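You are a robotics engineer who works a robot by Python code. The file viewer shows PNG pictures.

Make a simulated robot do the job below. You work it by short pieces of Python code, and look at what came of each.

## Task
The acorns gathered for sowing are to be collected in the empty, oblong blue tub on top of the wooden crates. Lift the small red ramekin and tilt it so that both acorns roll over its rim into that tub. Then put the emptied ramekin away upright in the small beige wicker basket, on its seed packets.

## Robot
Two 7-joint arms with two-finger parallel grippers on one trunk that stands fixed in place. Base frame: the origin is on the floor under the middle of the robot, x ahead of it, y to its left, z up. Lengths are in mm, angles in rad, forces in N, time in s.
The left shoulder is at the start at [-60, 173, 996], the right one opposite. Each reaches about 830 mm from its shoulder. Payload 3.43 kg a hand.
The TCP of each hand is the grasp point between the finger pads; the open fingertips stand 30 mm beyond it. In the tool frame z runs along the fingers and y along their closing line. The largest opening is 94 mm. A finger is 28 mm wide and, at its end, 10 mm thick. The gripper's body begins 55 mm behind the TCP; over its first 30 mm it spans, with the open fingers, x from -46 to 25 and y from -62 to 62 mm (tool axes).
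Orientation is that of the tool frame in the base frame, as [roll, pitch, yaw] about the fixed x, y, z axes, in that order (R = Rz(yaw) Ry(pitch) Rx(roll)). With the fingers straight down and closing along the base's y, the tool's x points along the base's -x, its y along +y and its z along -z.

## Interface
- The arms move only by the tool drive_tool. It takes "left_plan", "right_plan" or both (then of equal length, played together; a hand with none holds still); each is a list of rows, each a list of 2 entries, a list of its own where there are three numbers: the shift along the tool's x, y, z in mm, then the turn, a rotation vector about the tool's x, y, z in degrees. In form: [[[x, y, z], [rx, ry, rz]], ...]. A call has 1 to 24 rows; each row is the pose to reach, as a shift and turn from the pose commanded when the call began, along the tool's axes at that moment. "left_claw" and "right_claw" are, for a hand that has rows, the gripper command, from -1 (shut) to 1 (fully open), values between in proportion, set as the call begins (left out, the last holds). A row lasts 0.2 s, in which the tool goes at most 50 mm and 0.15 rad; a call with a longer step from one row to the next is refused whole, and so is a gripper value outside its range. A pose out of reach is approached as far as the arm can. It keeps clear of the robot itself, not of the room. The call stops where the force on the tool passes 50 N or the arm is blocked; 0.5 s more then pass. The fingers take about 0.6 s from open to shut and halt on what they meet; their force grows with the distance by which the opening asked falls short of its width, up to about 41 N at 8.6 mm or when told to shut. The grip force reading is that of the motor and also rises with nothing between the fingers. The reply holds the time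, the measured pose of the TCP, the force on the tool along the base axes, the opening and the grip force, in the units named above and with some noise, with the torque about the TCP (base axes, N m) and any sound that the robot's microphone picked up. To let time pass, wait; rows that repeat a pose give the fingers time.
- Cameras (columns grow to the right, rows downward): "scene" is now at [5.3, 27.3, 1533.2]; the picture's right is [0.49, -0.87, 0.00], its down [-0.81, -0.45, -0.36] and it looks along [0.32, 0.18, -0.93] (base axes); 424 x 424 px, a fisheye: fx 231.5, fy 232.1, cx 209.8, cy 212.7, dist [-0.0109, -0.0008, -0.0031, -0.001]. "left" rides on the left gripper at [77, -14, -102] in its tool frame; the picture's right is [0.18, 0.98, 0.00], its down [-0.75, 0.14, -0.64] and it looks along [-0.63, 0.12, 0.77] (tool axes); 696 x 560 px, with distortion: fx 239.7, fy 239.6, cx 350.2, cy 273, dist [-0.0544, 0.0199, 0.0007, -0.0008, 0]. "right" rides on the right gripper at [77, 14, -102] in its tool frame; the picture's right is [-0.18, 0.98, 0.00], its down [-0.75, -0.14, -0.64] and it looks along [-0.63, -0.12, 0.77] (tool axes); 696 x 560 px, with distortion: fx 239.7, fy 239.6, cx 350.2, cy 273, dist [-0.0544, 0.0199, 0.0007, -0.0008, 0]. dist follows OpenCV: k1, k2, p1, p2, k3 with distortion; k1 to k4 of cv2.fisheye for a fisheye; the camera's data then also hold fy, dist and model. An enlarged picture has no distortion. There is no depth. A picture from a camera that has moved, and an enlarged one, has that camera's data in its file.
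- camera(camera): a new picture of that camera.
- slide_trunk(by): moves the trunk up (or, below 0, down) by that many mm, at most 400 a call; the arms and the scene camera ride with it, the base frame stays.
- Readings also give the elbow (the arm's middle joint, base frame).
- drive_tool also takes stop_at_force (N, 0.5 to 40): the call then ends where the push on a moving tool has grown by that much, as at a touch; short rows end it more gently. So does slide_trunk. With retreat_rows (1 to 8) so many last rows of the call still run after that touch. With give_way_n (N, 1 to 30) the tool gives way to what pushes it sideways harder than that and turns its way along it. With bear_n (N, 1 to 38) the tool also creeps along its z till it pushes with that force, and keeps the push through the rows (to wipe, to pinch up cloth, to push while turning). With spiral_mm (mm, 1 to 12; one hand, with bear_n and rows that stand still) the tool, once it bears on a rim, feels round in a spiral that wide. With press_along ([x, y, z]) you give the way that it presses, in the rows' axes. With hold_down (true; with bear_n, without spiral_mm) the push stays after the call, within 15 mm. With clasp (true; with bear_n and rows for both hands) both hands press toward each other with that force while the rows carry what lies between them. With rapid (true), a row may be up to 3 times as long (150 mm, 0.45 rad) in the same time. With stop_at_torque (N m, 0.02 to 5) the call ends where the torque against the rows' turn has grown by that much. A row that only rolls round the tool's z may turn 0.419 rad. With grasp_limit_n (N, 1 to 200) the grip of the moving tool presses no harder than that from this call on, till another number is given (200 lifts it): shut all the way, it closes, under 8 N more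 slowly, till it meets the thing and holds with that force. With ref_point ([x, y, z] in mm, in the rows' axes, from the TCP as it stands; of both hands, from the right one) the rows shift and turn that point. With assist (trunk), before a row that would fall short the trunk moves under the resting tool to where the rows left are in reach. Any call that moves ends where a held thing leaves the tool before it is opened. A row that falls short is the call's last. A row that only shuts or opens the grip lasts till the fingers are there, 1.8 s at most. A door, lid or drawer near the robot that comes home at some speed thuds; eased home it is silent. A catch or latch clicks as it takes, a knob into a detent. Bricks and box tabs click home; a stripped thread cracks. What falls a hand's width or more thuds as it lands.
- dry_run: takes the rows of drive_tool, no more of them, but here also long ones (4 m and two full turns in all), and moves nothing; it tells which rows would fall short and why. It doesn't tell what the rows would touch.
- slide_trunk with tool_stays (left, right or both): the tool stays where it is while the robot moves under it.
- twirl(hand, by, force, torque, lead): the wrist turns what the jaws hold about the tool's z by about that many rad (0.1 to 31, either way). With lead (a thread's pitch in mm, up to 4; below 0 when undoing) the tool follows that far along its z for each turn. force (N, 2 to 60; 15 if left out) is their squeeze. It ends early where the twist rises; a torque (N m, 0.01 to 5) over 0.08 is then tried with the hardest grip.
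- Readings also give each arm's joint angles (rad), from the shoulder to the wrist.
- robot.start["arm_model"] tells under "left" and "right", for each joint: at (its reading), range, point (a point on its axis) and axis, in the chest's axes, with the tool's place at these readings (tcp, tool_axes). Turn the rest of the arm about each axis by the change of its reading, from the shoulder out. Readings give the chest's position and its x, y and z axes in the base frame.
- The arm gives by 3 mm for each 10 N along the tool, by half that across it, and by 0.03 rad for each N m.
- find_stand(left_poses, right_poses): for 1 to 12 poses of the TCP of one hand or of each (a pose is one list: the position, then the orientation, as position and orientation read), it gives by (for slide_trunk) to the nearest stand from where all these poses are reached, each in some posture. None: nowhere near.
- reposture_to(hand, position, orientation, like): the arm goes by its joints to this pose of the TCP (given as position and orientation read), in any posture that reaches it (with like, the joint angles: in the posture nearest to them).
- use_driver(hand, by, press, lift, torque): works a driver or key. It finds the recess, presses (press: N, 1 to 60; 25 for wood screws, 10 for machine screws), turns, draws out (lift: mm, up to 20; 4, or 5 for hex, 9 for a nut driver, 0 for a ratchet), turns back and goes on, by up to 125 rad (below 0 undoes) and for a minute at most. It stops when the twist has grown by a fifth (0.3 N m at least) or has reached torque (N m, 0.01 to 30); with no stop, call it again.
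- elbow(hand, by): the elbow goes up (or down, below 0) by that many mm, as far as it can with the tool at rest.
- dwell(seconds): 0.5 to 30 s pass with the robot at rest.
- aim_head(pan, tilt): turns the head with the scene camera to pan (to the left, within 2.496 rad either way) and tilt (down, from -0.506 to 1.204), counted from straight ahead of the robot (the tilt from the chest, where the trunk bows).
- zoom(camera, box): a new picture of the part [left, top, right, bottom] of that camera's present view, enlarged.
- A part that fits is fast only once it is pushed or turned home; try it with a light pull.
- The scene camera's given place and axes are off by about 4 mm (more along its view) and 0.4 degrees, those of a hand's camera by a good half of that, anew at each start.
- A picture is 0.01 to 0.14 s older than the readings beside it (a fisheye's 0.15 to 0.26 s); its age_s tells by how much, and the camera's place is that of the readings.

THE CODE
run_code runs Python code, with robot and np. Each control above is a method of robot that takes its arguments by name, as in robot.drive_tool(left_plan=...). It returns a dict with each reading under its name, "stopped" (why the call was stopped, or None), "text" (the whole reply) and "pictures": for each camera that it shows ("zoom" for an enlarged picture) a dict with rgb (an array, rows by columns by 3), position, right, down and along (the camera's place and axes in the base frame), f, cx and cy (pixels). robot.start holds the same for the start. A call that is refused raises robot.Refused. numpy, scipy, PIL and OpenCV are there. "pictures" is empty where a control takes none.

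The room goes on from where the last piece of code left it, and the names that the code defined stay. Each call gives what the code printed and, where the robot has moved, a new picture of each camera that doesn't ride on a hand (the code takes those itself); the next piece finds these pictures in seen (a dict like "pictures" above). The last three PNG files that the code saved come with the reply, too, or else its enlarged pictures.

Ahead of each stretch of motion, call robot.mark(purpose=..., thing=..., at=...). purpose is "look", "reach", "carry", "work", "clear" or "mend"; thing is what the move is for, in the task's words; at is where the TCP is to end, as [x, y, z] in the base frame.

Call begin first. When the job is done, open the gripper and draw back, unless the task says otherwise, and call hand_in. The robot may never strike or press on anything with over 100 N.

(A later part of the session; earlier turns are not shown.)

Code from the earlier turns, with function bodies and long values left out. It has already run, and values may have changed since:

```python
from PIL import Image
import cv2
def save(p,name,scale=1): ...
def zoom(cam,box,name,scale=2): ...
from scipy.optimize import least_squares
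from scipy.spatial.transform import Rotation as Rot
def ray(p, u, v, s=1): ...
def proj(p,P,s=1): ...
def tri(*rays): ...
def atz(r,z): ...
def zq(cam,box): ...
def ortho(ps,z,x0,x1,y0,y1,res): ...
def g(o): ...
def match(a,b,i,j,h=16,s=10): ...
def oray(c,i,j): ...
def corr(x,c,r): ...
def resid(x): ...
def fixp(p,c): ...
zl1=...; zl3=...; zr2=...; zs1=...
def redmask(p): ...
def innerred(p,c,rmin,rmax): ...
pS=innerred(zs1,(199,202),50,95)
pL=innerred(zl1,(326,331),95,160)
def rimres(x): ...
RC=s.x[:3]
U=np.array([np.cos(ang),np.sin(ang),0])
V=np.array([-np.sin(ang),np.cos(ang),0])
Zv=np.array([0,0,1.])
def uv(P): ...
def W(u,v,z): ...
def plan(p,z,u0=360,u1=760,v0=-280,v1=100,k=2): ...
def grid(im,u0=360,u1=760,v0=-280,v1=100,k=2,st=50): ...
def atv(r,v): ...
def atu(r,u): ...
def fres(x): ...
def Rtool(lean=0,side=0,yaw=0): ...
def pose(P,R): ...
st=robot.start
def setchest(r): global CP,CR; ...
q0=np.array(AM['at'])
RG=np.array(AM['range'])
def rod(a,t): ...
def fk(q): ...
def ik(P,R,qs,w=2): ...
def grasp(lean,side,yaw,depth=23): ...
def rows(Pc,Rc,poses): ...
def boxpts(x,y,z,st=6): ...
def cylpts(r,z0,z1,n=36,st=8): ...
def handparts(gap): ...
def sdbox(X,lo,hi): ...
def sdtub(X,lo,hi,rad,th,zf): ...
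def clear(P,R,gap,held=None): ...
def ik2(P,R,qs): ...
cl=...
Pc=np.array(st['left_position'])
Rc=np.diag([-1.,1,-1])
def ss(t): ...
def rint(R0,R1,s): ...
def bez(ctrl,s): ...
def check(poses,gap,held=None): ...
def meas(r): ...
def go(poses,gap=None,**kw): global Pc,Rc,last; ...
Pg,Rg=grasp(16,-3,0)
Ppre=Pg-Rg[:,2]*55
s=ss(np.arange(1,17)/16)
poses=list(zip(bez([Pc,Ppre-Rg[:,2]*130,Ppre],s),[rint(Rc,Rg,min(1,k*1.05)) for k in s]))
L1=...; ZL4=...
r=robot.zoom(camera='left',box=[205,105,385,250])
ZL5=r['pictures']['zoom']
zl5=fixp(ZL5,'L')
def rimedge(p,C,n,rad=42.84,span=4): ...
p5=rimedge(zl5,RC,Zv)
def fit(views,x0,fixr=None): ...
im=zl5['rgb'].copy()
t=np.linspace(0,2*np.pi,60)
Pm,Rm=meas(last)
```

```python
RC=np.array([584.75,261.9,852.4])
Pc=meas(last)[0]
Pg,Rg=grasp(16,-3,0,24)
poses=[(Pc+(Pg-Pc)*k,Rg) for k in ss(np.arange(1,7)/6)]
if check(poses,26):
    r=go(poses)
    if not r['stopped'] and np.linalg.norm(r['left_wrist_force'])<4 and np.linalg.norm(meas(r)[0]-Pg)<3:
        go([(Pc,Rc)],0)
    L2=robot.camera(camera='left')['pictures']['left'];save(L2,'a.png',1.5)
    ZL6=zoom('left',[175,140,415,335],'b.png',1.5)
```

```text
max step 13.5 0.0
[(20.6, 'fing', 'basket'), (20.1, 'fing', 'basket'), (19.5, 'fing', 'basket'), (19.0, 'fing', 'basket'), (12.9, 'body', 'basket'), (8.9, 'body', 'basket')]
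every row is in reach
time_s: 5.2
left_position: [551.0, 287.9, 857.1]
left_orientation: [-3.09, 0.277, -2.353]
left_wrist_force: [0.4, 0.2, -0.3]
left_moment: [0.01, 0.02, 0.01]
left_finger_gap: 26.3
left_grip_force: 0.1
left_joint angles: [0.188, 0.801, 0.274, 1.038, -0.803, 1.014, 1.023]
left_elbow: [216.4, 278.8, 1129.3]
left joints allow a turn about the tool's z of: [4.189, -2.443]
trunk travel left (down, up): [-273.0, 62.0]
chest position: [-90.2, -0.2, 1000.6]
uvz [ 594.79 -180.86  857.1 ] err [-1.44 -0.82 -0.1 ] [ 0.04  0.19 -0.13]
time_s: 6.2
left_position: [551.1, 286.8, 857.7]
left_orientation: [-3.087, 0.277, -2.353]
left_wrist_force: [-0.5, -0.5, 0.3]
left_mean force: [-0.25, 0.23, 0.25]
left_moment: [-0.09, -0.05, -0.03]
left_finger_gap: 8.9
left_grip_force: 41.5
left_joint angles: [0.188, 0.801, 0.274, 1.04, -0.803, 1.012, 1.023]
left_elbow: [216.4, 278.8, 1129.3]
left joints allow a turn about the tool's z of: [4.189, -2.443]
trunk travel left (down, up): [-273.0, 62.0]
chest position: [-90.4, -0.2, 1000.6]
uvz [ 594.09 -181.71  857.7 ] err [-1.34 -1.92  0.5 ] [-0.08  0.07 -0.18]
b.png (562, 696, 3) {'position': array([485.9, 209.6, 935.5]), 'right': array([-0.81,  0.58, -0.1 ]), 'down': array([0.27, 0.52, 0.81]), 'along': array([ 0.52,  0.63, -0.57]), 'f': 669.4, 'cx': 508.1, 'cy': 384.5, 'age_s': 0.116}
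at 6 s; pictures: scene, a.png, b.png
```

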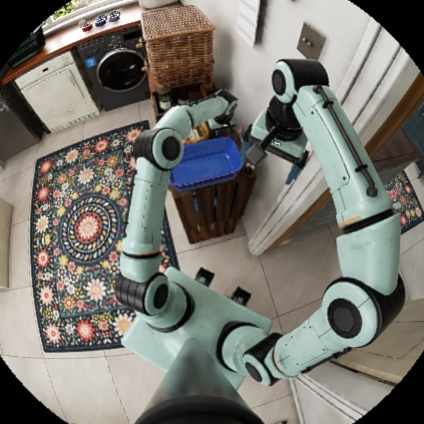

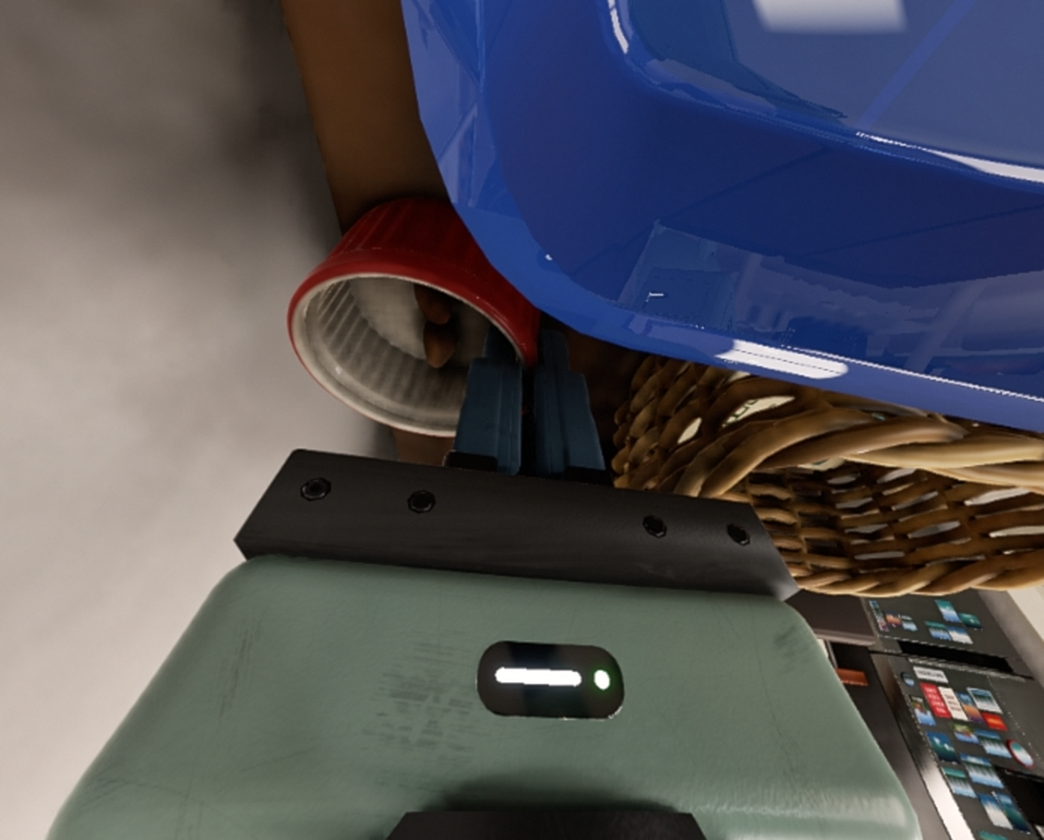

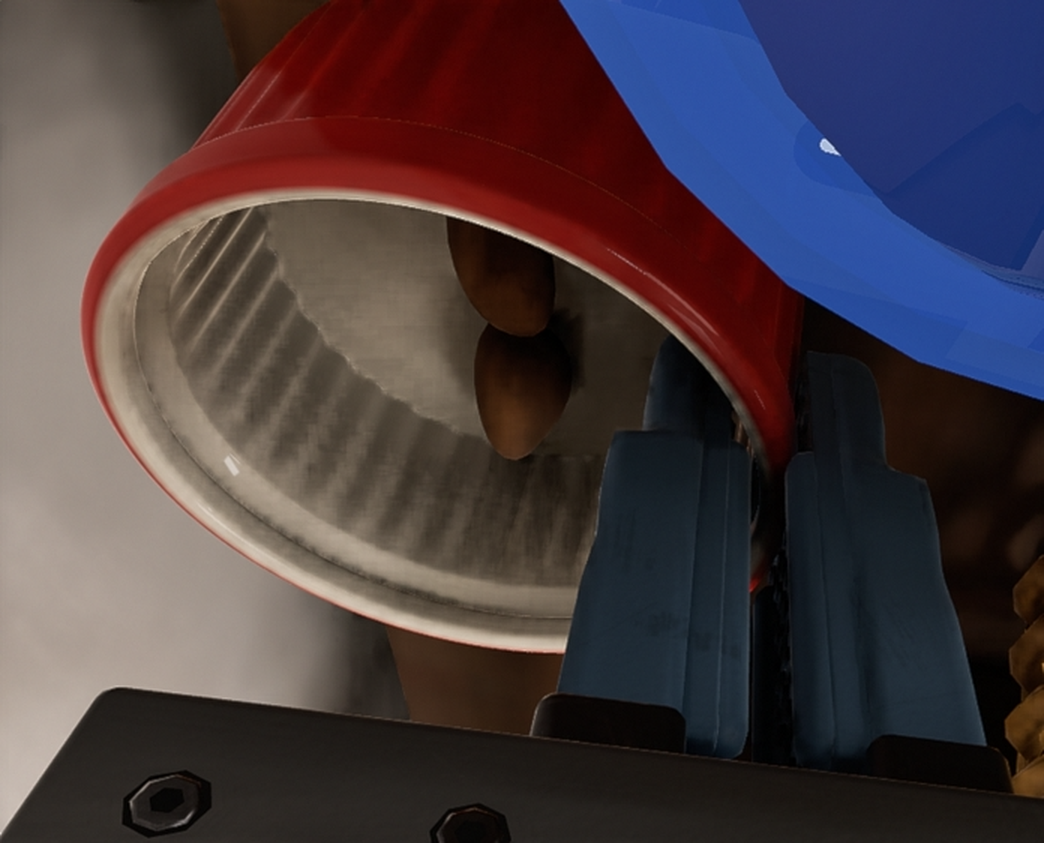

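```python
def fitheld(p,C0,n0):
    C,n=C0.copy(),n0.copy()
    for span in (9,4):
        ps=rimedge(p,C,n,span=span);rs=[ray(p,*q) for q in ps];o=rs[0][0];D=np.array([r[1] for r in rs])
        e1=np.cross(n0,[1,0,0.]);e1/=np.linalg.norm(e1);e2=np.cross(n0,e1)
        def nn(x): m=n0+x[3]*e1+x[4]*e2;return m/np.linalg.norm(m)
        def f(x):
            m=nn(x);X=o+D*(((x[:3]-o)@m)/(D@m))[:,None];return np.linalg.norm(X-x[:3],axis=1)-42.8
        s=least_squares(f,[*C,0,0],loss='soft_l1',f_scale=0.2);C,n=s.x[:3],nn(s.x)
    print('n pts',len(ps),'res',np.median(abs(s.fun)).round(2),'centre',uv(C),'tilt u,v deg',np.degrees(uv(n)[:2]))
    return C,n
Pm,Rm=meas(last)
C,n=fitheld(fixp(ZL6,'L'),RC,Zv)
held=(Rm.T@(C-Pm),Rm.T);print(held[0])
Pc=Pm.copy()
psi=85;pdir=rod(Zv,np.radians(psi))@(-V);ax=np.cross(Zv,pdir);lip=held[0]+Rg.T@(43*pdir)
def Rp(y,th): return rod(Zv,np.radians(y))@rod(ax,np.radians(th))@Rg
N=16;s=ss(np.arange(1,N+1)/N)
C0=Pc+Rg@held[0]
Cs=bez([C0,C0+Zv*125-U*3,W(580,-200,965),W(462,-80,952)],s)
carry=[]
for k,c in zip(s,Cs):
    R=Rp(68*ss(np.clip((k-0.17)/0.83,0,1))*0.5+34*np.clip((k-0.17)/0.83,0,1),0);carry.append((c-R@held[0],R))
def pourpose(th):
    k=min(1,th/105)
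    R=Rp(68+17*k,th)
    L=W(np.interp(k,[0,1],[481,461]),np.interp(k,[0,1],[-118.5,-48]),np.interp(th,[0,30,60,90,105,120,135],[952,943,924,908,908,923,943]))
    return L-R@lip,R
pour=[pourpose(t) for t in np.arange(0,136,7.5)]
print([uv(P).round() for P,R in pour[::2]],uv(carry[-1][0]))
ok=check(carry+pour,9,held)
```

```text
n pts 41 res 0.0 centre [ 599.57 -221.55  852.81] tilt u,v deg [-0.68  0.23]
[ -3.48 -39.51   8.24]
[array([ 422., -147.,  957.]), array([ 422., -137.,  966.]), array([ 423., -123.,  973.]), array([ 424., -106.,  974.]), array([426., -87., 972.]), array([427., -67., 968.]), array([427., -45., 960.]), array([426., -23., 957.]), array([428., -11., 966.]), array([429.,  -2., 976.])] [422.98 -70.29 956.88]
max step 76.8 0.165
[(4.8, 'ram', 'crate'), (13.6, 'ram', 'crate'), (27.2, 'ram', 'crate'), (26.2, 'ram', 'tub'), (23.7, 'ram', 'tub'), (16.7, 'ram', 'tub'), (22.3, 'ram', 'tub'), (24.6, 'ram', 'basket'), (24.9, 'ram', 'basket'), (23.9, 'ram', 'basket'), (22.2, 'ram', 'basket'), (21.7, 'ram', 'basket'), (23.1, 'ram', 'tub'), (24.4, 'ram', 'tub'), (27.1, 'ram', 'tub'), (28.3, 'ram', 'tub'), (20.9, 'ram', 'tub'), (28.0, 'ram', 'tub'), (34.4, 'ram', 'tub'), (37.4, 'ram', 'tub'), (40.3, 'ram', 'tub'), (40.1, 'ram', 'tub'), (39.9, 'ram', 'tub'), (40.0, 'ram', 'tub'), (40.0, 'ram', 'tub'), (40.8, 'ram', 'tub'), (41.8, 'ram', 'tub'), (42.7, 'ram', 'tub'), (43.7, 'ram', 'tub'), (33.0, 'body', 'tub'), (19.9, 'body', 'tub'), (13.7, 'body', 'tub'), (6.7, 'body', 'tub'), (2.4, 'body', 'tub'), (-3.1, 'body', 'tub')]
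every row is in reach
at 6 s; pictures: scene
```

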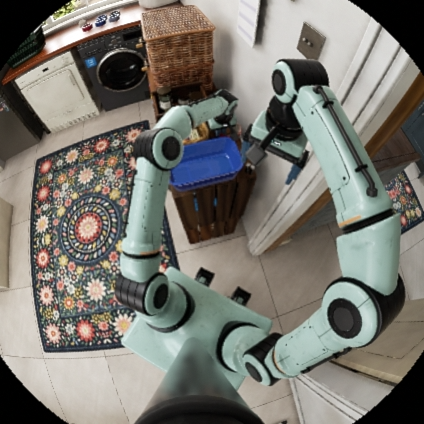

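```python
Cs=bez([C0,C0+Zv*135,W(585,-205,968),W(462,-75,955)],s)
carry=[]
for k,c in zip(s,Cs):
    kk=np.clip((k-0.17)/0.83,0,1)
    R=Rp(60*(0.3*ss(kk)+0.7*kk),0);carry.append((c-R@held[0],R))
if check(carry,9,held):
    robot.mark(purpose='carry',thing='small red ramekin with the acorns',at=list(map(float,carry[-1][0])))
    go(carry)
    L3=robot.camera(camera='left')['pictures']['left'];save(L3,'a.png',1.5)
    ZL7=zoom('left',[175,140,415,335],'b.png',1.5)
    ZS5=zoom('scene',[145,90,265,210],'c.png',2)
    Pm,Rm=meas(last)
    C,n=fitheld(fixp(ZL7,'L'),Pm+Rm@held[0],Zv);print(Rm.T@(C-Pm),Rm.T@n,held[0],held[1][:,2])
```

```text
max step 28.5 0.135
[(5.0, 'ram', 'crate'), (14.1, 'ram', 'crate'), (28.3, 'ram', 'crate'), (27.5, 'ram', 'tub'), (25.9, 'ram', 'tub'), (21.5, 'ram', 'tub'), (27.7, 'ram', 'tub'), (29.3, 'ram', 'basket'), (29.0, 'ram', 'basket'), (27.5, 'ram', 'basket'), (25.5, 'ram', 'basket'), (24.4, 'ram', 'basket'), (26.1, 'ram', 'tub'), (27.1, 'ram', 'tub'), (29.5, 'ram', 'tub'), (30.6, 'ram', 'tub')]
every row is in reach
time_s: 9.8
left_position: [344.6, 254.7, 960.1]
left_orientation: [-3.089, 0.277, -1.303]
left_wrist_force: [0.2, -1.3, -1.1]
left_moment: [-0.04, 0.06, -0.02]
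left_finger_gap: 8.6
left_grip_force: 40.8
left_joint angles: [-0.021, 0.204, 0.129, 1.805, -0.726, 1.199, 2.274]
left_elbow: [81.9, 273.7, 1270.9]
left joints allow a turn about the tool's z of: [5.411, -0.698]
trunk travel left (down, up): [-273.0, 62.0]
chest position: [-90.1, -0.1, 1000.8]
uvz [424.31 -59.87 960.1 ] err [-0.35 -0.22  0.22] [-0.13  0.07  0.01]
b.png (562, 696, 3) {'position': array([ 380.8,  161. , 1036.8]), 'right': array([-0.9 , -0.42, -0.1 ]), 'down': array([-0.31,  0.49,  0.81]), 'along': array([-0.29,  0.77, -0.57]), 'f': 669.4, 'cx': 508.1, 'cy': 384.5, 'age_s': 0.109}
c.png (424, 424, 3) {'position': array([   5.4,   27.5, 1533.7]), 'right': array([ 0.49, -0.87,  0.  ]), 'down': array([-0.81, -0.45, -0.36]), 'along': array([ 0.32,  0.18, -0.93]), 'f': 714.1, 'cx': 229.5, 'cy': 431.9, 'age_s': 0.228}
n pts 46 res 0.02 centre [463.29 -75.89 952.76] tilt u,v deg [ 0.79 -1.65]
[ -2.8  -41.34  10.61] [-0.26 -0.08 -0.96] [ -3.48 -39.51   8.24] [-0.27 -0.05 -0.96]
at 10 s; pictures: scene, a.png, b.png, c.png
```

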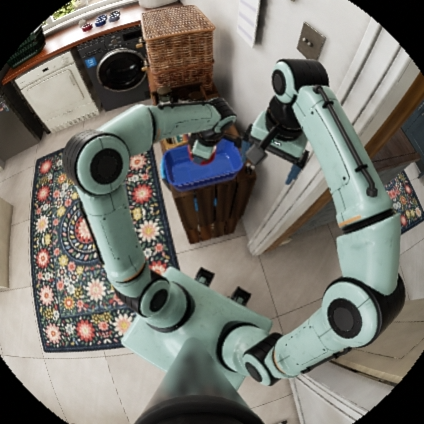

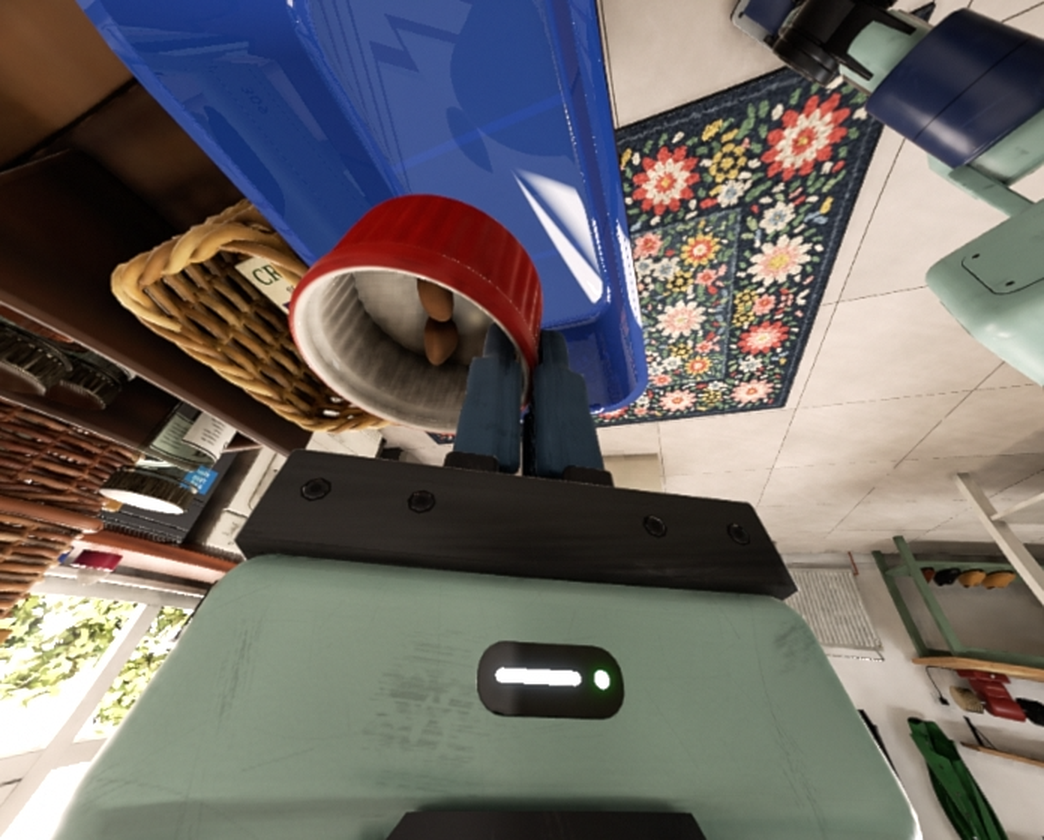

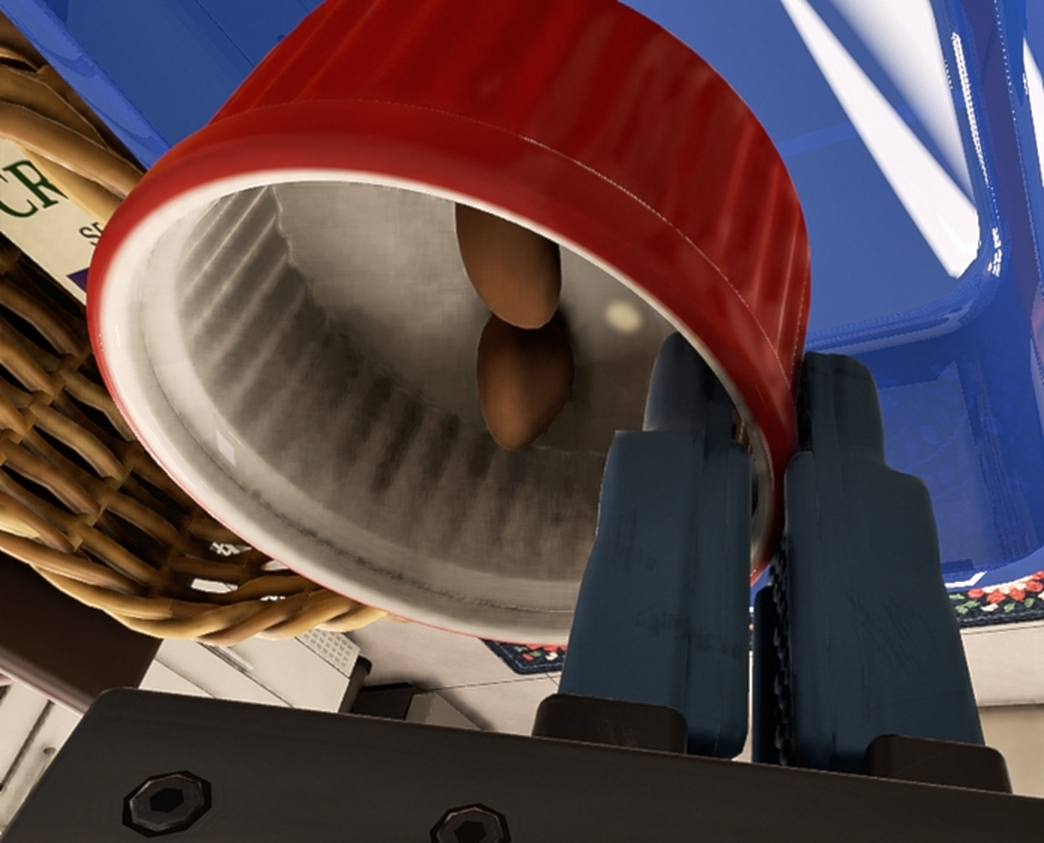

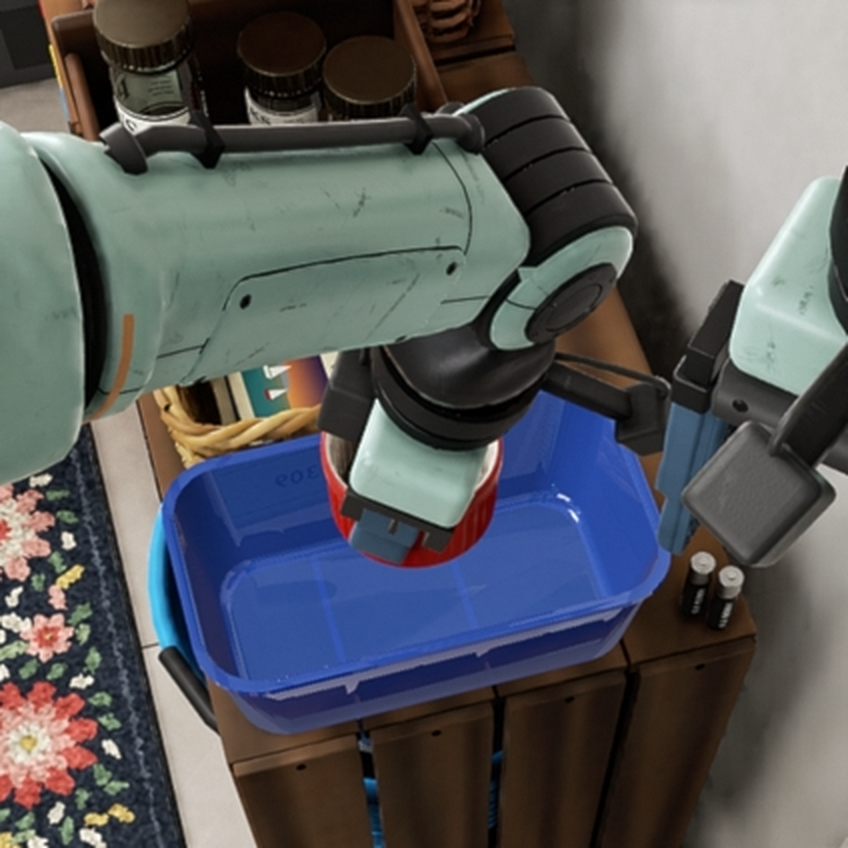

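```python
def align(n):
    a=np.cross(Zv,n);return Rot.from_rotvec(a).as_matrix()
held=(Rm.T@(C-Pm),Rm.T@align(n))
z=fixp(zq('scene',[175,100,245,170]),'S');im=cv2.resize(z['rgb'],None,fx=2.4,fy=2.4,interpolation=cv2.INTER_CUBIC)
for zz,col in((-55,(255,0,0)),(-85,(255,255,0)),(-125,(0,255,0)),(-145,(0,255,255))):
    q=proj(z,np.array([[-46,-20,zz],[-46,20,zz],[25,20,zz],[25,-20,zz]])@Rm.T+Pm,2.4);cv2.polylines(im,[np.round(q).astype(np.int32)],True,col,1)
Image.fromarray(im).save('a.png')
from scipy.interpolate import PchipInterpolator as Pch
c0=uv(Pc+Rc@held[0])
fz=Pch([0,40,80,95,105,118,135],[c0[2],950,946,949,956,970,990])
def pourpose(th):
    k=min(1,th/100);k=1-(1-k)**1.5
    R=Rp(60+26*k,th)
    c=W(c0[0]+(459-c0[0])*k,c0[1]+(-33-c0[1])*min(1.3,th/118),float(fz(th)))
    return c-R@held[0],R
ths=np.cumsum([2,5,7,7.8,7.8,7.8,7.8,7.8,7.5,7,6.5,5.5,4.5,4,4,3.5,3.5,3.5,3.5,3.3,3,2.6,2,1]);print(ths)
pour=[pourpose(t) for t in ths]
check(pour,9,held)
print([uv(P+R@(held[0]+Rg.T@(43*pdir))).round() for P,R in pour[10::2]])
q=np.array(last['left_joint angles'])
for i,(P,R) in enumerate(pour):
    q,e=ik2(P,R,q)
    if i%3==2: print(q,uv(fk(q)[2][[3,5]]).round().tolist())
print([clear(*pourpose(t),9,held)[0] for t in(125,130,135)])
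```

```text
[  2.    7.   14.   21.8  29.6  37.4  45.2  53.   60.5  67.5  74.   79.5
  84.   88.   92.   95.5  99.  102.5 106.  109.3 112.3 114.9 116.9 117.9]
max step 3.1 0.144
[(27.6, 'ram', 'tub'), (27.9, 'ram', 'tub'), (29.2, 'ram', 'tub'), (31.2, 'ram', 'tub'), (30.5, 'ram', 'tub'), (29.5, 'ram', 'tub'), (28.7, 'ram', 'tub'), (28.4, 'ram', 'tub'), (28.4, 'ram', 'tub'), (29.4, 'ram', 'tub'), (30.5, 'ram', 'tub'), (32.4, 'ram', 'tub'), (34.5, 'ram', 'tub'), (36.7, 'ram', 'tub'), (36.3, 'body', 'tub'), (32.6, 'body', 'tub'), (29.5, 'body', 'tub'), (27.4, 'body', 'tub'), (25.2, 'body', 'tub'), (23.0, 'body', 'tub'), (21.5, 'body', 'tub'), (19.9, 'body', 'tub'), (18.8, 'body', 'tub'), (18.3, 'body', 'tub')]
every row is in reach
[array([462., -37., 905.]), array([460., -41., 904.]), array([459., -44., 905.]), array([458., -47., 909.]), array([457., -49., 916.]), array([456., -51., 924.]), array([456., -53., 930.])]
[ 0.08  0.14  0.11  1.81 -0.47  1.08  2.13] [[243.0, 159.0, 1276.0], [415.0, -61.0, 1166.0]]
[0.25 0.05 0.04 1.88 0.07 0.91 1.74] [[230.0, 186.0, 1282.0], [445.0, 21.0, 1153.0]]
[ 0.41  0.04 -0.05  1.99  0.69  0.93  1.2 ] [[232.0, 198.0, 1280.0], [454.0, 98.0, 1106.0]]
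[ 0.54  0.12 -0.11  2.08  1.09  1.12  0.8 ] [[253.0, 200.0, 1267.0], [451.0, 147.0, 1049.0]]
[ 0.62  0.2  -0.12  2.11  1.26  1.31  0.61] [[276.0, 200.0, 1251.0], [448.0, 169.0, 1007.0]]
[ 0.67  0.28 -0.11  2.11  1.34  1.48  0.51] [[297.0, 201.0, 1233.0], [446.0, 180.0, 975.0]]
[ 0.73  0.36 -0.07  2.1   1.39  1.63  0.45] [[314.0, 205.0, 1216.0], [446.0, 184.0, 947.0]]
[0.86 0.4  0.08 2.09 1.39 1.67 0.43] [[322.0, 219.0, 1204.0], [446.0, 183.0, 933.0]]
[(13.5, 'body', 'tub'), (9.5, 'body', 'tub'), (5.2, 'body', 'tub')]
at 10 s; pictures: scene, a.png
```

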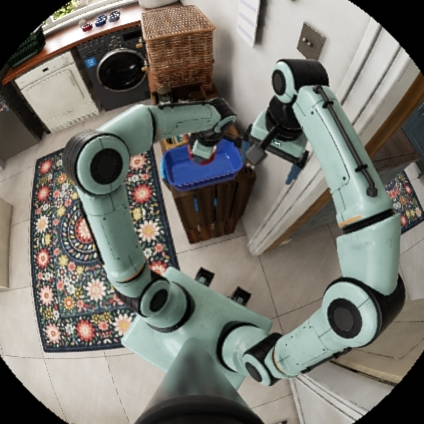

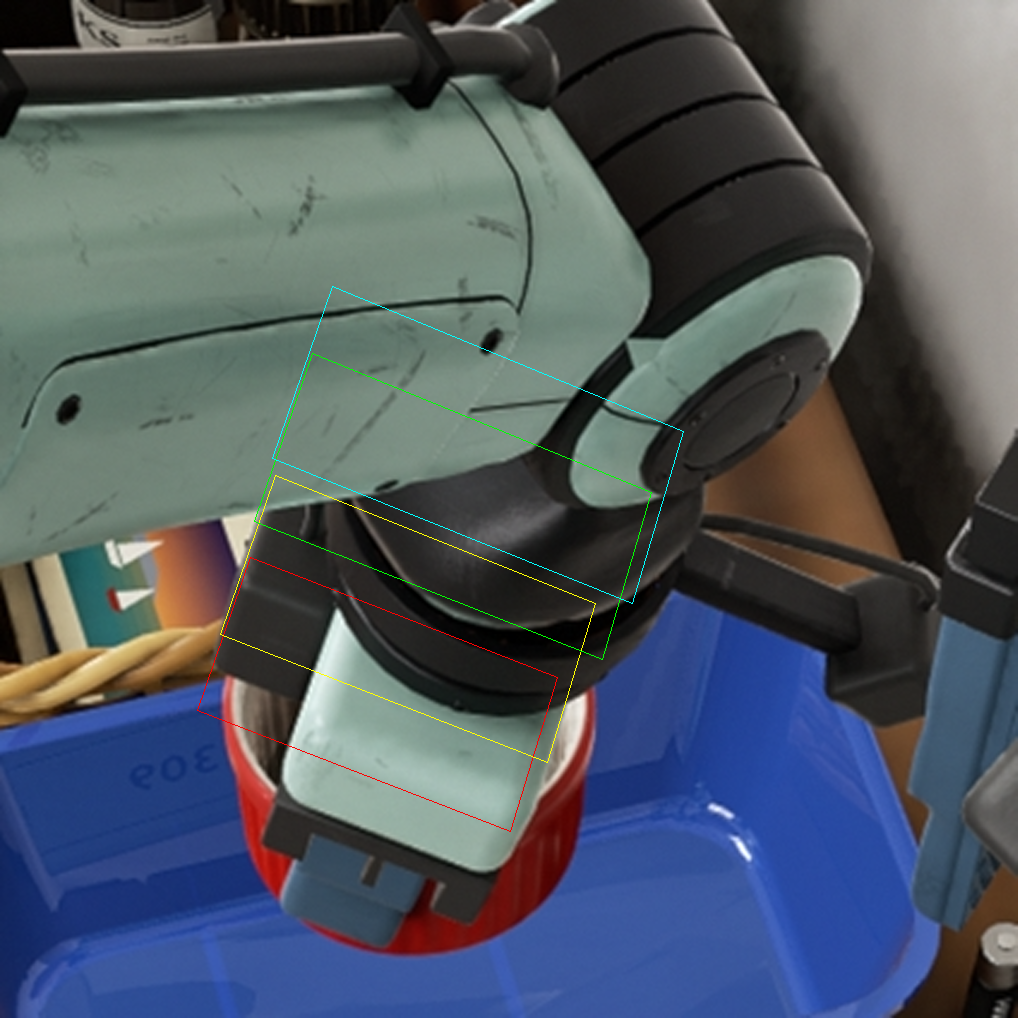

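```python
robot.mark(purpose='work',thing='pour both acorns from the red ramekin into the blue tub',at=list(map(float,pour[-1][0])))
go(pour)
L4=robot.camera(camera='left')['pictures']['left'];save(L4,'a.png',1.5)
ZS6=zoom('scene',[150,105,255,210],'b.png',2.4)
```

```text
time_s: 15.0
left_position: [310.6, 283.6, 973.1]
left_orientation: [0.465, -1.341, 1.743]
left_wrist_force: [0.1, 0.6, -1.9]
left_moment: [0.02, 0.1, 0.0]
left_finger_gap: 8.5
left_grip_force: 40.7
left_joint angles: [0.733, 0.407, -0.08, 2.086, 1.415, 1.731, 0.417]
left_elbow: [91.1, 374.2, 1202.4]
left joints allow a turn about the tool's z of: [3.316, -2.443]
trunk travel left (down, up): [-273.0, 62.0]
chest position: [-90.1, -0.1, 1000.8]
heard: thud, thud
uvz [420.31 -15.42 973.1 ] err [-0.22  0.59 -1.56] [-0.07  0.    0.09]
b.png (424, 424, 3) {'position': array([   5.5,   27.6, 1533.7]), 'right': array([ 0.49, -0.87,  0.  ]), 'down': array([-0.81, -0.45, -0.36]), 'along': array([ 0.32,  0.18, -0.93]), 'f': 841.9, 'cx': 242.3, 'cy': 433.4, 'age_s': 0.235}
at 15 s; pictures: scene, a.png, b.png
```

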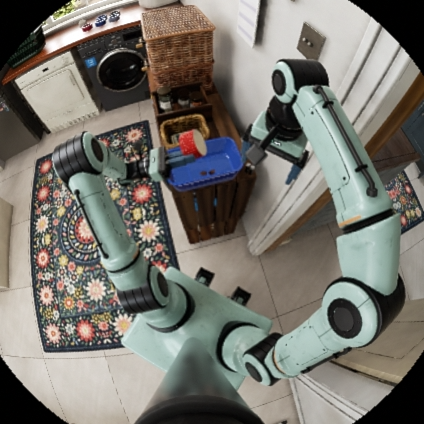

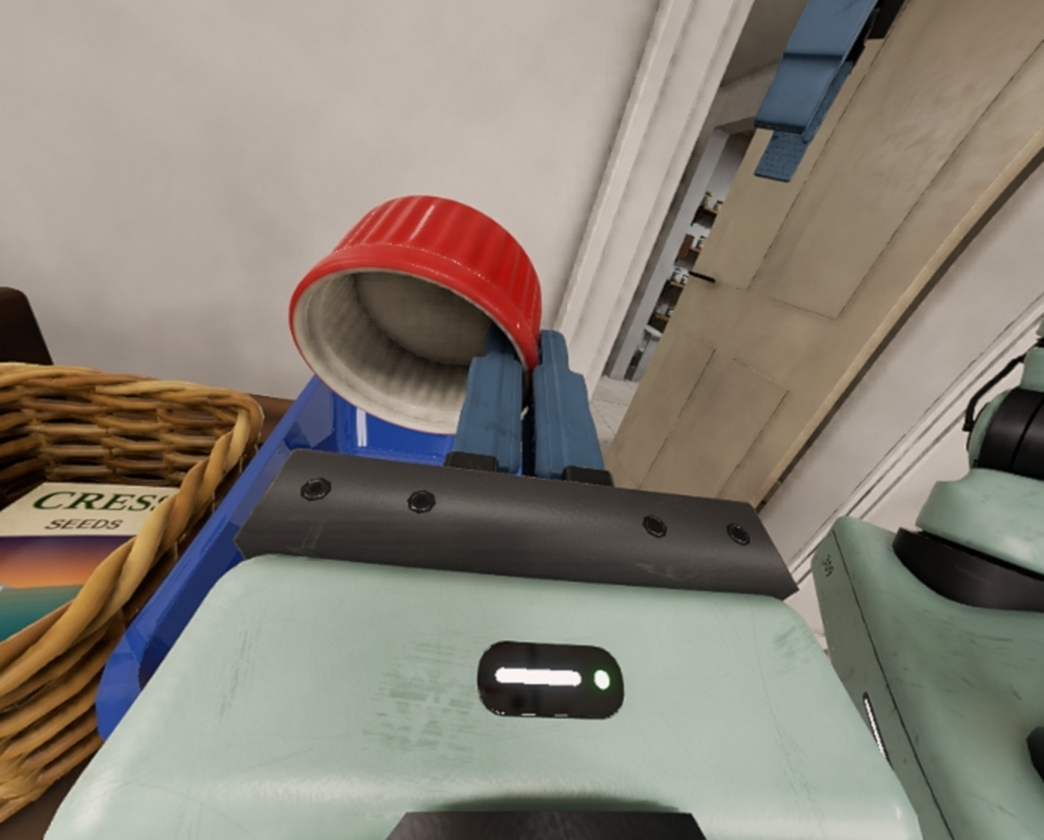

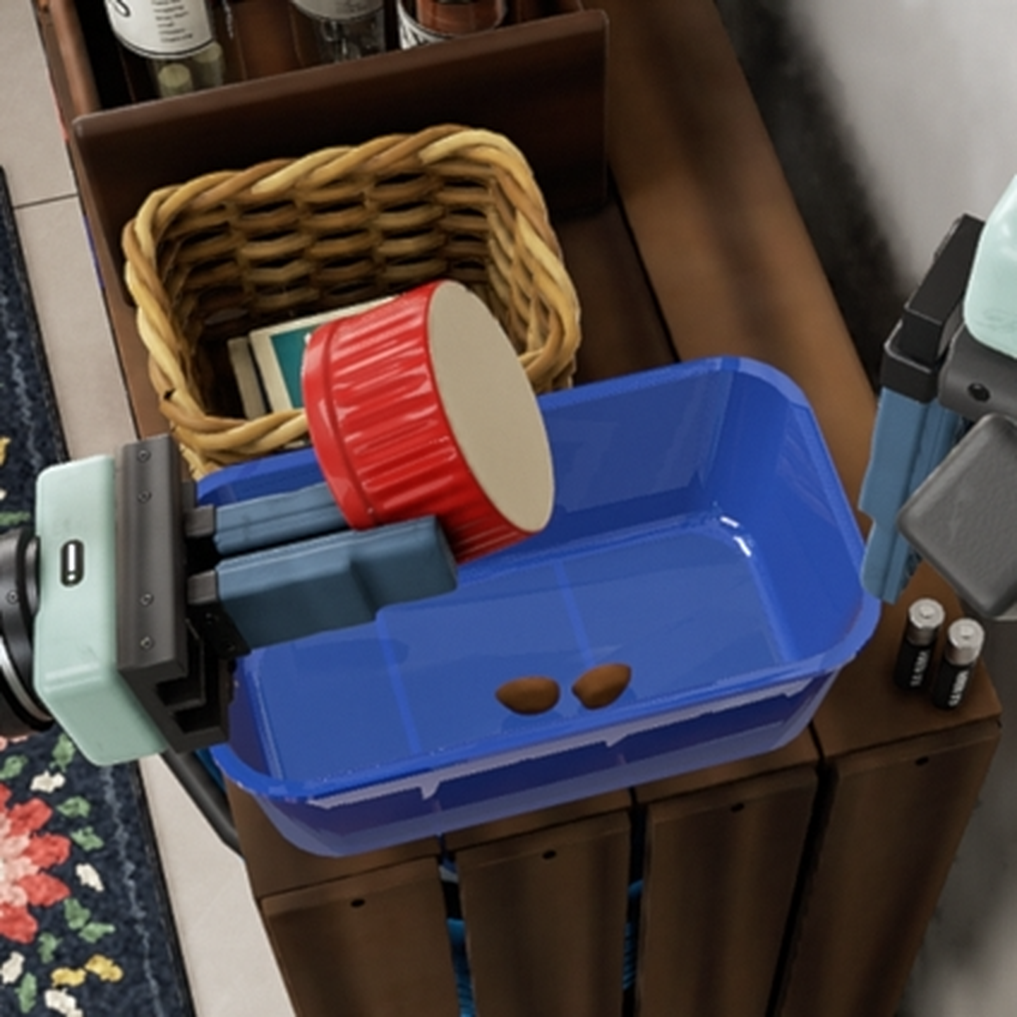

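```python
Pm,Rm=meas(last)
ZL8=zq('left',[175,140,415,335])
C,n=fitheld(fixp(ZL8,'L'),Pm+Rm@held[0],Rm@held[1][:,2]);print(Rm.T@(C-Pm),Rm.T@n,held[0],held[1][:,2])
zs6=fixp(ZS6,'S')
bp=[(447,281),(430,300),(429,350),(445,425),(480,490),(515,527),(535,532),(551,505),(551,450),(530,385),(490,315)]
def f(x):
    o=[]
    for q in bp:
        a,d=ray(zs6,*q,2.4);c=C-n*x[0];X=a+d*((c-a)@n)/(d@n);o.append(np.linalg.norm(X-c)-x[1])
    return o
s_=least_squares(f,[44,42]);print('height, base radius',s_.x,s_.fun)
nt=Rm.T@n;nt=(nt+held[1][:,2]);nt/=np.linalg.norm(nt)
Rpl=align(Rg@nt).T@Rg;print(Rpl@nt)
Cb=W(610,-51,953)
w=np.r_[0.2,0.5,0.8,[1]*17,0.85,0.6,0.35,0.12];s=np.cumsum(w)/w.sum()
C0=Pc+Rc@held[0]
back=[]
for k in s:
    R=rint(Rc,Rpl,k);kk=0.6*k*k+0.4*k;c=C0+(Cb-C0)*kk+Zv*10*np.sin(np.pi*kk)
    back.append((c-R@held[0],R))
check(back,9,held)
q=np.array(last['left_joint angles'])
for i,(P,R) in enumerate(back):
    q,e=ik2(P,R,q)
    if i%3==2: print(q,uv(fk(q)[2][[3,5]]).round().tolist())
print(clear(W(610,-51,876)-Rpl@held[0],Rpl,9,held),clear(W(610,-51,876)-Rpl@held[0],Rpl,22))
```

```text
n pts 50 res 0.0 centre [459.95 -28.4  968.39] tilt u,v deg [ 9.45 50.24]
[ -1.89 -41.39   6.65] [-0.25 -0.08 -0.96] [ -2.8  -41.34  10.61] [-0.26 -0.08 -0.96]
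height, base radius [46.61 42.71] [-0.47 -0.81 -0.77  2.48  0.35 -0.69 -0.84 -0.98  2.23  0.8  -1.31]
[ 0. -0.  1.]
max step 12.6 0.115
[(19.9, 'body', 'tub'), (24.4, 'body', 'tub'), (31.8, 'body', 'tub'), (33.8, 'body', 'tub'), (34.1, 'body', 'tub'), (36.1, 'body', 'tub'), (40.2, 'body', 'tub'), (45.2, 'body', 'tub'), (46.2, 'ram', 'tub'), (43.0, 'ram', 'tub'), (36.2, 'ram', 'tub'), (29.7, 'ram', 'tub'), (24.9, 'ram', 'tub'), (21.3, 'ram', 'basket'), (18.0, 'ram', 'basket'), (17.2, 'ram', 'basket'), (17.8, 'ram', 'basket'), (20.2, 'ram', 'basket'), (22.9, 'ram', 'basket'), (24.2, 'ram', 'basket'), (23.4, 'ram', 'basket'), (21.4, 'ram', 'basket'), (20.2, 'ram', 'basket'), (20.1, 'ram', 'basket')]
every row is in reach
[0.81 0.37 0.03 2.01 1.3  1.63 0.42] [[317.0, 213.0, 1211.0], [469.0, 185.0, 954.0]]
[0.76 0.33 0.   1.85 1.09 1.53 0.42] [[307.0, 207.0, 1223.0], [508.0, 180.0, 1002.0]]
[ 0.69  0.29 -0.01  1.7   0.87  1.43  0.44] [[299.0, 199.0, 1232.0], [538.0, 162.0, 1054.0]]
[ 0.6   0.28 -0.01  1.56  0.63  1.33  0.45] [[295.0, 189.0, 1237.0], [556.0, 134.0, 1101.0]]
[ 0.49  0.28 -0.02  1.46  0.36  1.23  0.47] [[293.0, 177.0, 1240.0], [564.0, 97.0, 1139.0]]
[ 0.37  0.29 -0.05  1.39  0.07  1.11  0.49] [[293.0, 162.0, 1240.0], [562.0, 57.0, 1159.0]]
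[ 0.25  0.32 -0.09  1.37 -0.22  0.98  0.53] [[294.0, 145.0, 1238.0], [555.0, 20.0, 1161.0]]
[ 0.21  0.34 -0.12  1.37 -0.33  0.93  0.55] [[295.0, 138.0, 1236.0], [552.0, 6.0, 1157.0]]
[(1.0, 'ram', 'basket'), (13.8, 'fing', 'basket'), (25.0, 'ram', 'crate')] [(7.3, 'fing', 'basket'), (34.3, 'body', 'basket'), (41.2, 'fing', 'crate')]
at 15 s; pictures: scene, 114_zoom.png
```

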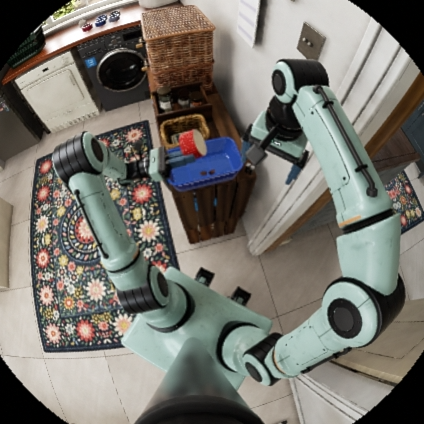

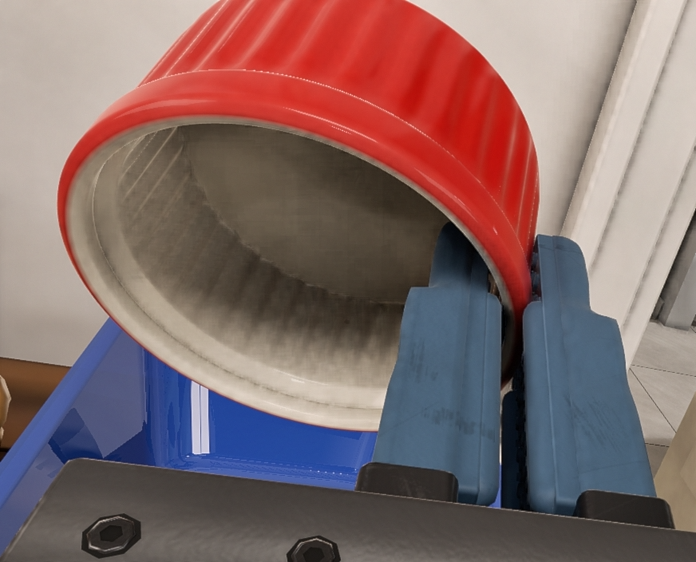

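```python
robot.mark(purpose='carry',thing='emptied red ramekin into the small beige wicker basket',at=list(map(float,W(610,-51,876)-Rpl@held[0])))
go(back)
L5=robot.camera(camera='left')['pictures']['left'];save(L5,'a.png',1.5)
ZL9=zq('left',[175,140,415,335])
ZS7=zoom('scene',[150,85,230,165],'b.png',2.4)
ZR3=zoom('right',[490,130,670,310],'c.png',1.5)
Pm,Rm=meas(last)
C,n=fitheld(fixp(ZL9,'L'),Pm+Rm@held[0],Zv);print(Rm.T@(C-Pm),Rm.T@n)
```

```text
time_s: 20.2
left_position: [437.3, 418.5, 957.3]
left_orientation: [-3.062, 0.255, -2.344]
left_wrist_force: [-1.1, -0.2, -1.2]
left_moment: [0.04, 0.08, 0.02]
left_finger_gap: 8.5
left_grip_force: 40.7
left_joint angles: [0.119, 0.349, -0.248, 1.37, -0.267, 0.915, 0.504]
left_elbow: [119.3, 298.1, 1237.9]
left joints allow a turn about the tool's z of: [3.665, -3.316]
trunk travel left (down, up): [-273.0, 62.0]
chest position: [-90.1, -0.1, 1000.8]
uvz [605.23  -8.01 957.3 ] err [-0.22  1.24 -2.02] [-0.09  0.13 -0.04]
b.png (424, 424, 3) {'position': array([   5.5,   27.5, 1533.7]), 'right': array([ 0.49, -0.87,  0.  ]), 'down': array([-0.81, -0.45, -0.36]), 'along': array([ 0.32,  0.18, -0.93]), 'f': 1000.6, 'cx': 311.4, 'cy': 633.2, 'age_s': 0.226}
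c.png (562, 696, 3) {'position': array([ 216.5,   62.5, 1254. ]), 'right': array([ 0.19,  0.98, -0.  ]), 'down': array([ 0.75, -0.14,  0.64]), 'along': array([ 0.63, -0.12, -0.77]), 'f': 718.5, 'cx': -361.8, 'cy': 447.1, 'age_s': 0.14}
n pts 45 res 0.03 centre [609.39 -49.22 951.27] tilt u,v deg [0.09 0.39]
[ -1.66 -40.63   9.93] [-0.25 -0.07 -0.96]
at 20 s; pictures: scene, a.png, b.png, c.png
```

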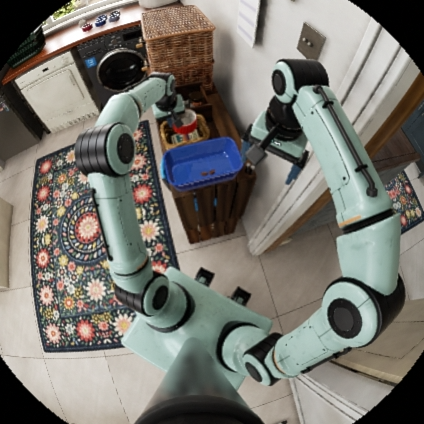

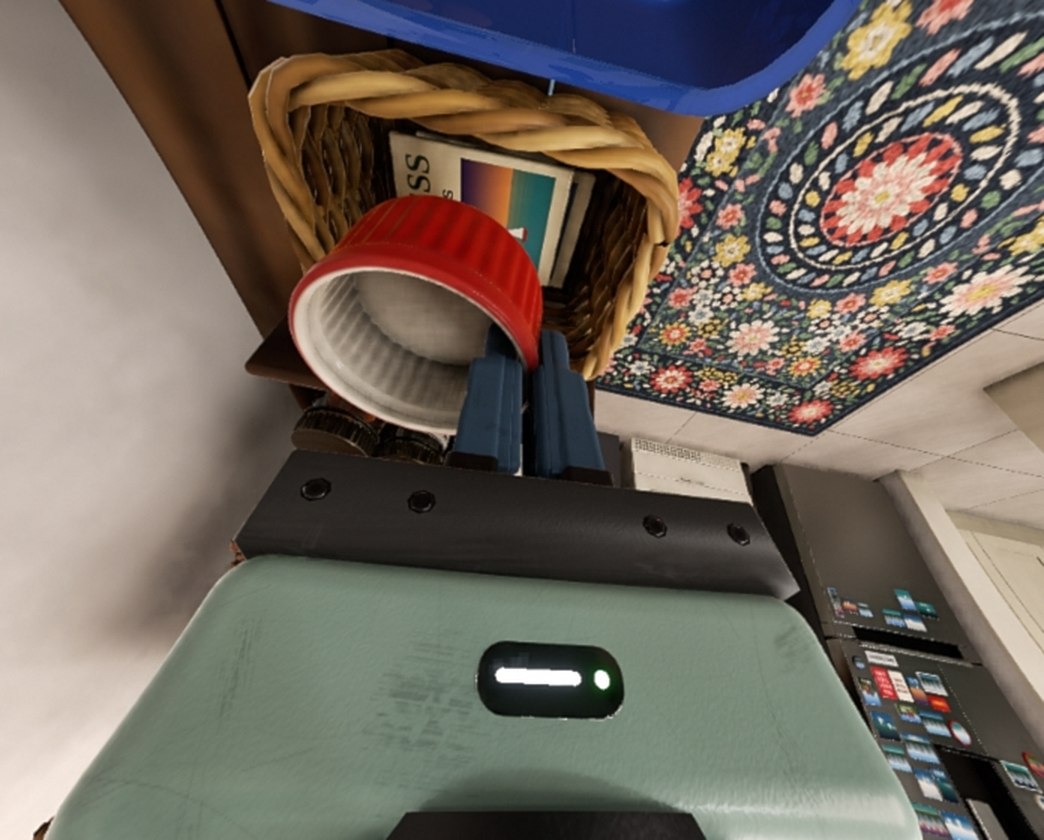

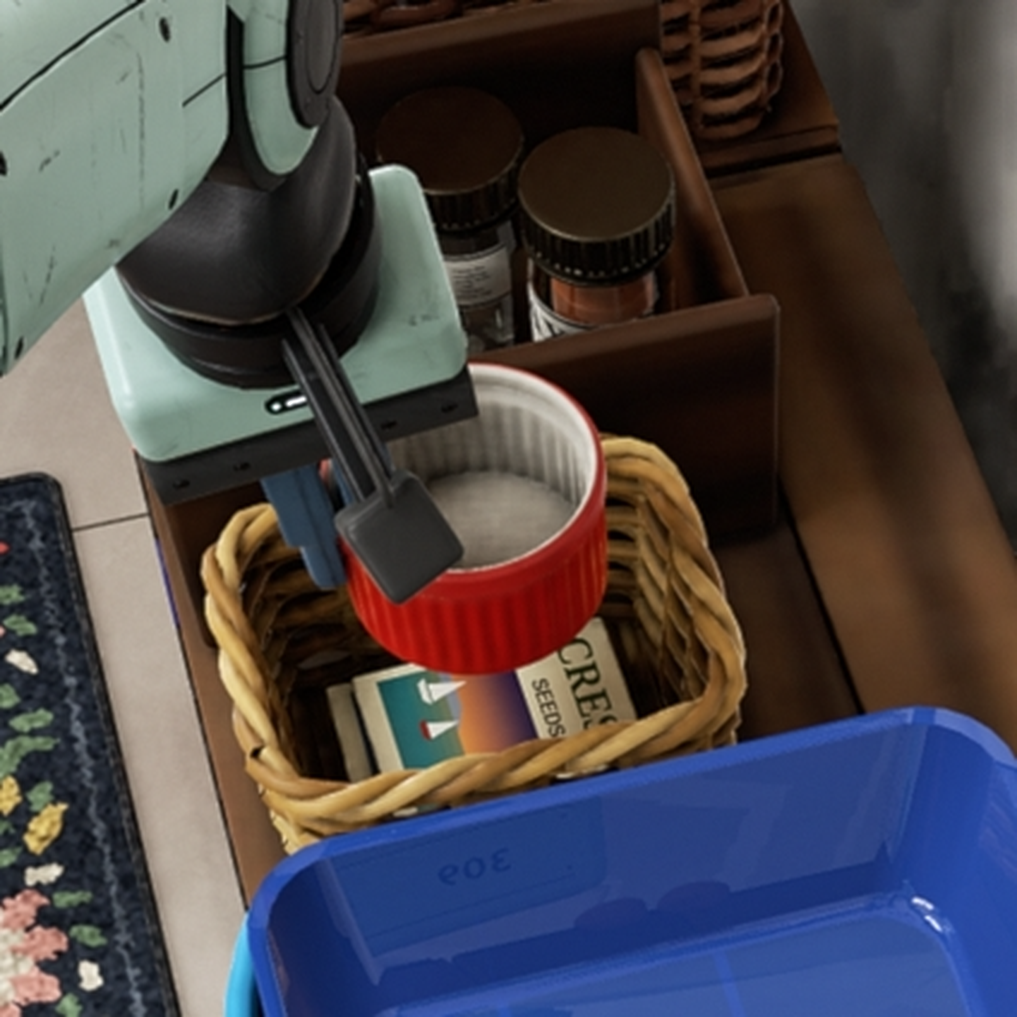

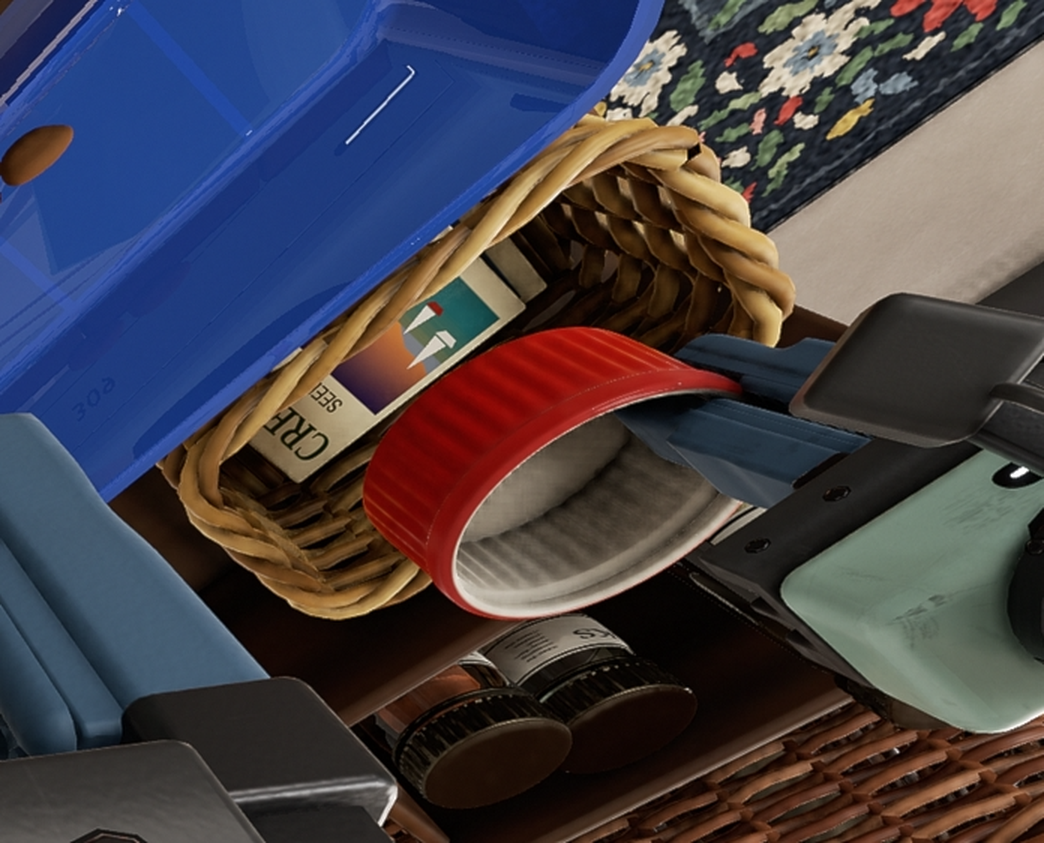

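```python
ZL10=zq('left',[150,15,470,275]);zl10=fixp(ZL10,'L');l5=fixp(L5,'L')
print('notch',[ (uv(a),b) for a,b in [tri(ray(l5,659,243,1.5),ray(zl3,732,241,1.5),ray(zr2,811,146,1.5))]])
print('p2FL',[ (uv(a),b) for a,b in [tri(ray(l5,561,287,1.5),ray(zl3,709,367,1.5),ray(zr2,608,331,1.5))]])
print('packet near corners',uv(atz(ray(l5,389,132,1.5),831)),uv(atz(ray(l5,574,170,1.5),831)))
kw=dict(u0=520,u1=700,v0=-150,v1=60,k=3)
def circ(im,c,r):
    cv2.circle(im,(int((60-c[1])*3),int((700-c[0])*3)),int(r*3),(0,255,255),1);return im
ims=[circ(grid(plan(p,z,**kw),st=20,**kw),(610,-50),45) for p,z in((zl10,884),(zl3,884),(zl10,831),(zl3,831))]
Image.fromarray(np.vstack([np.hstack(ims[:2]),np.hstack(ims[2:])])).save('a.png')
```

```text
notch [(array([571.82,  35.81, 888.34]), [0.3, 0.1, 0.3])]
p2FL [(array([644.17,   7.98, 827.53]), [0.8, 0.3, 0.5])]
packet near corners [575.92 -97.08 831.  ] [572.81  -2.72 831.  ]
at 20 s; pictures: a.png
```

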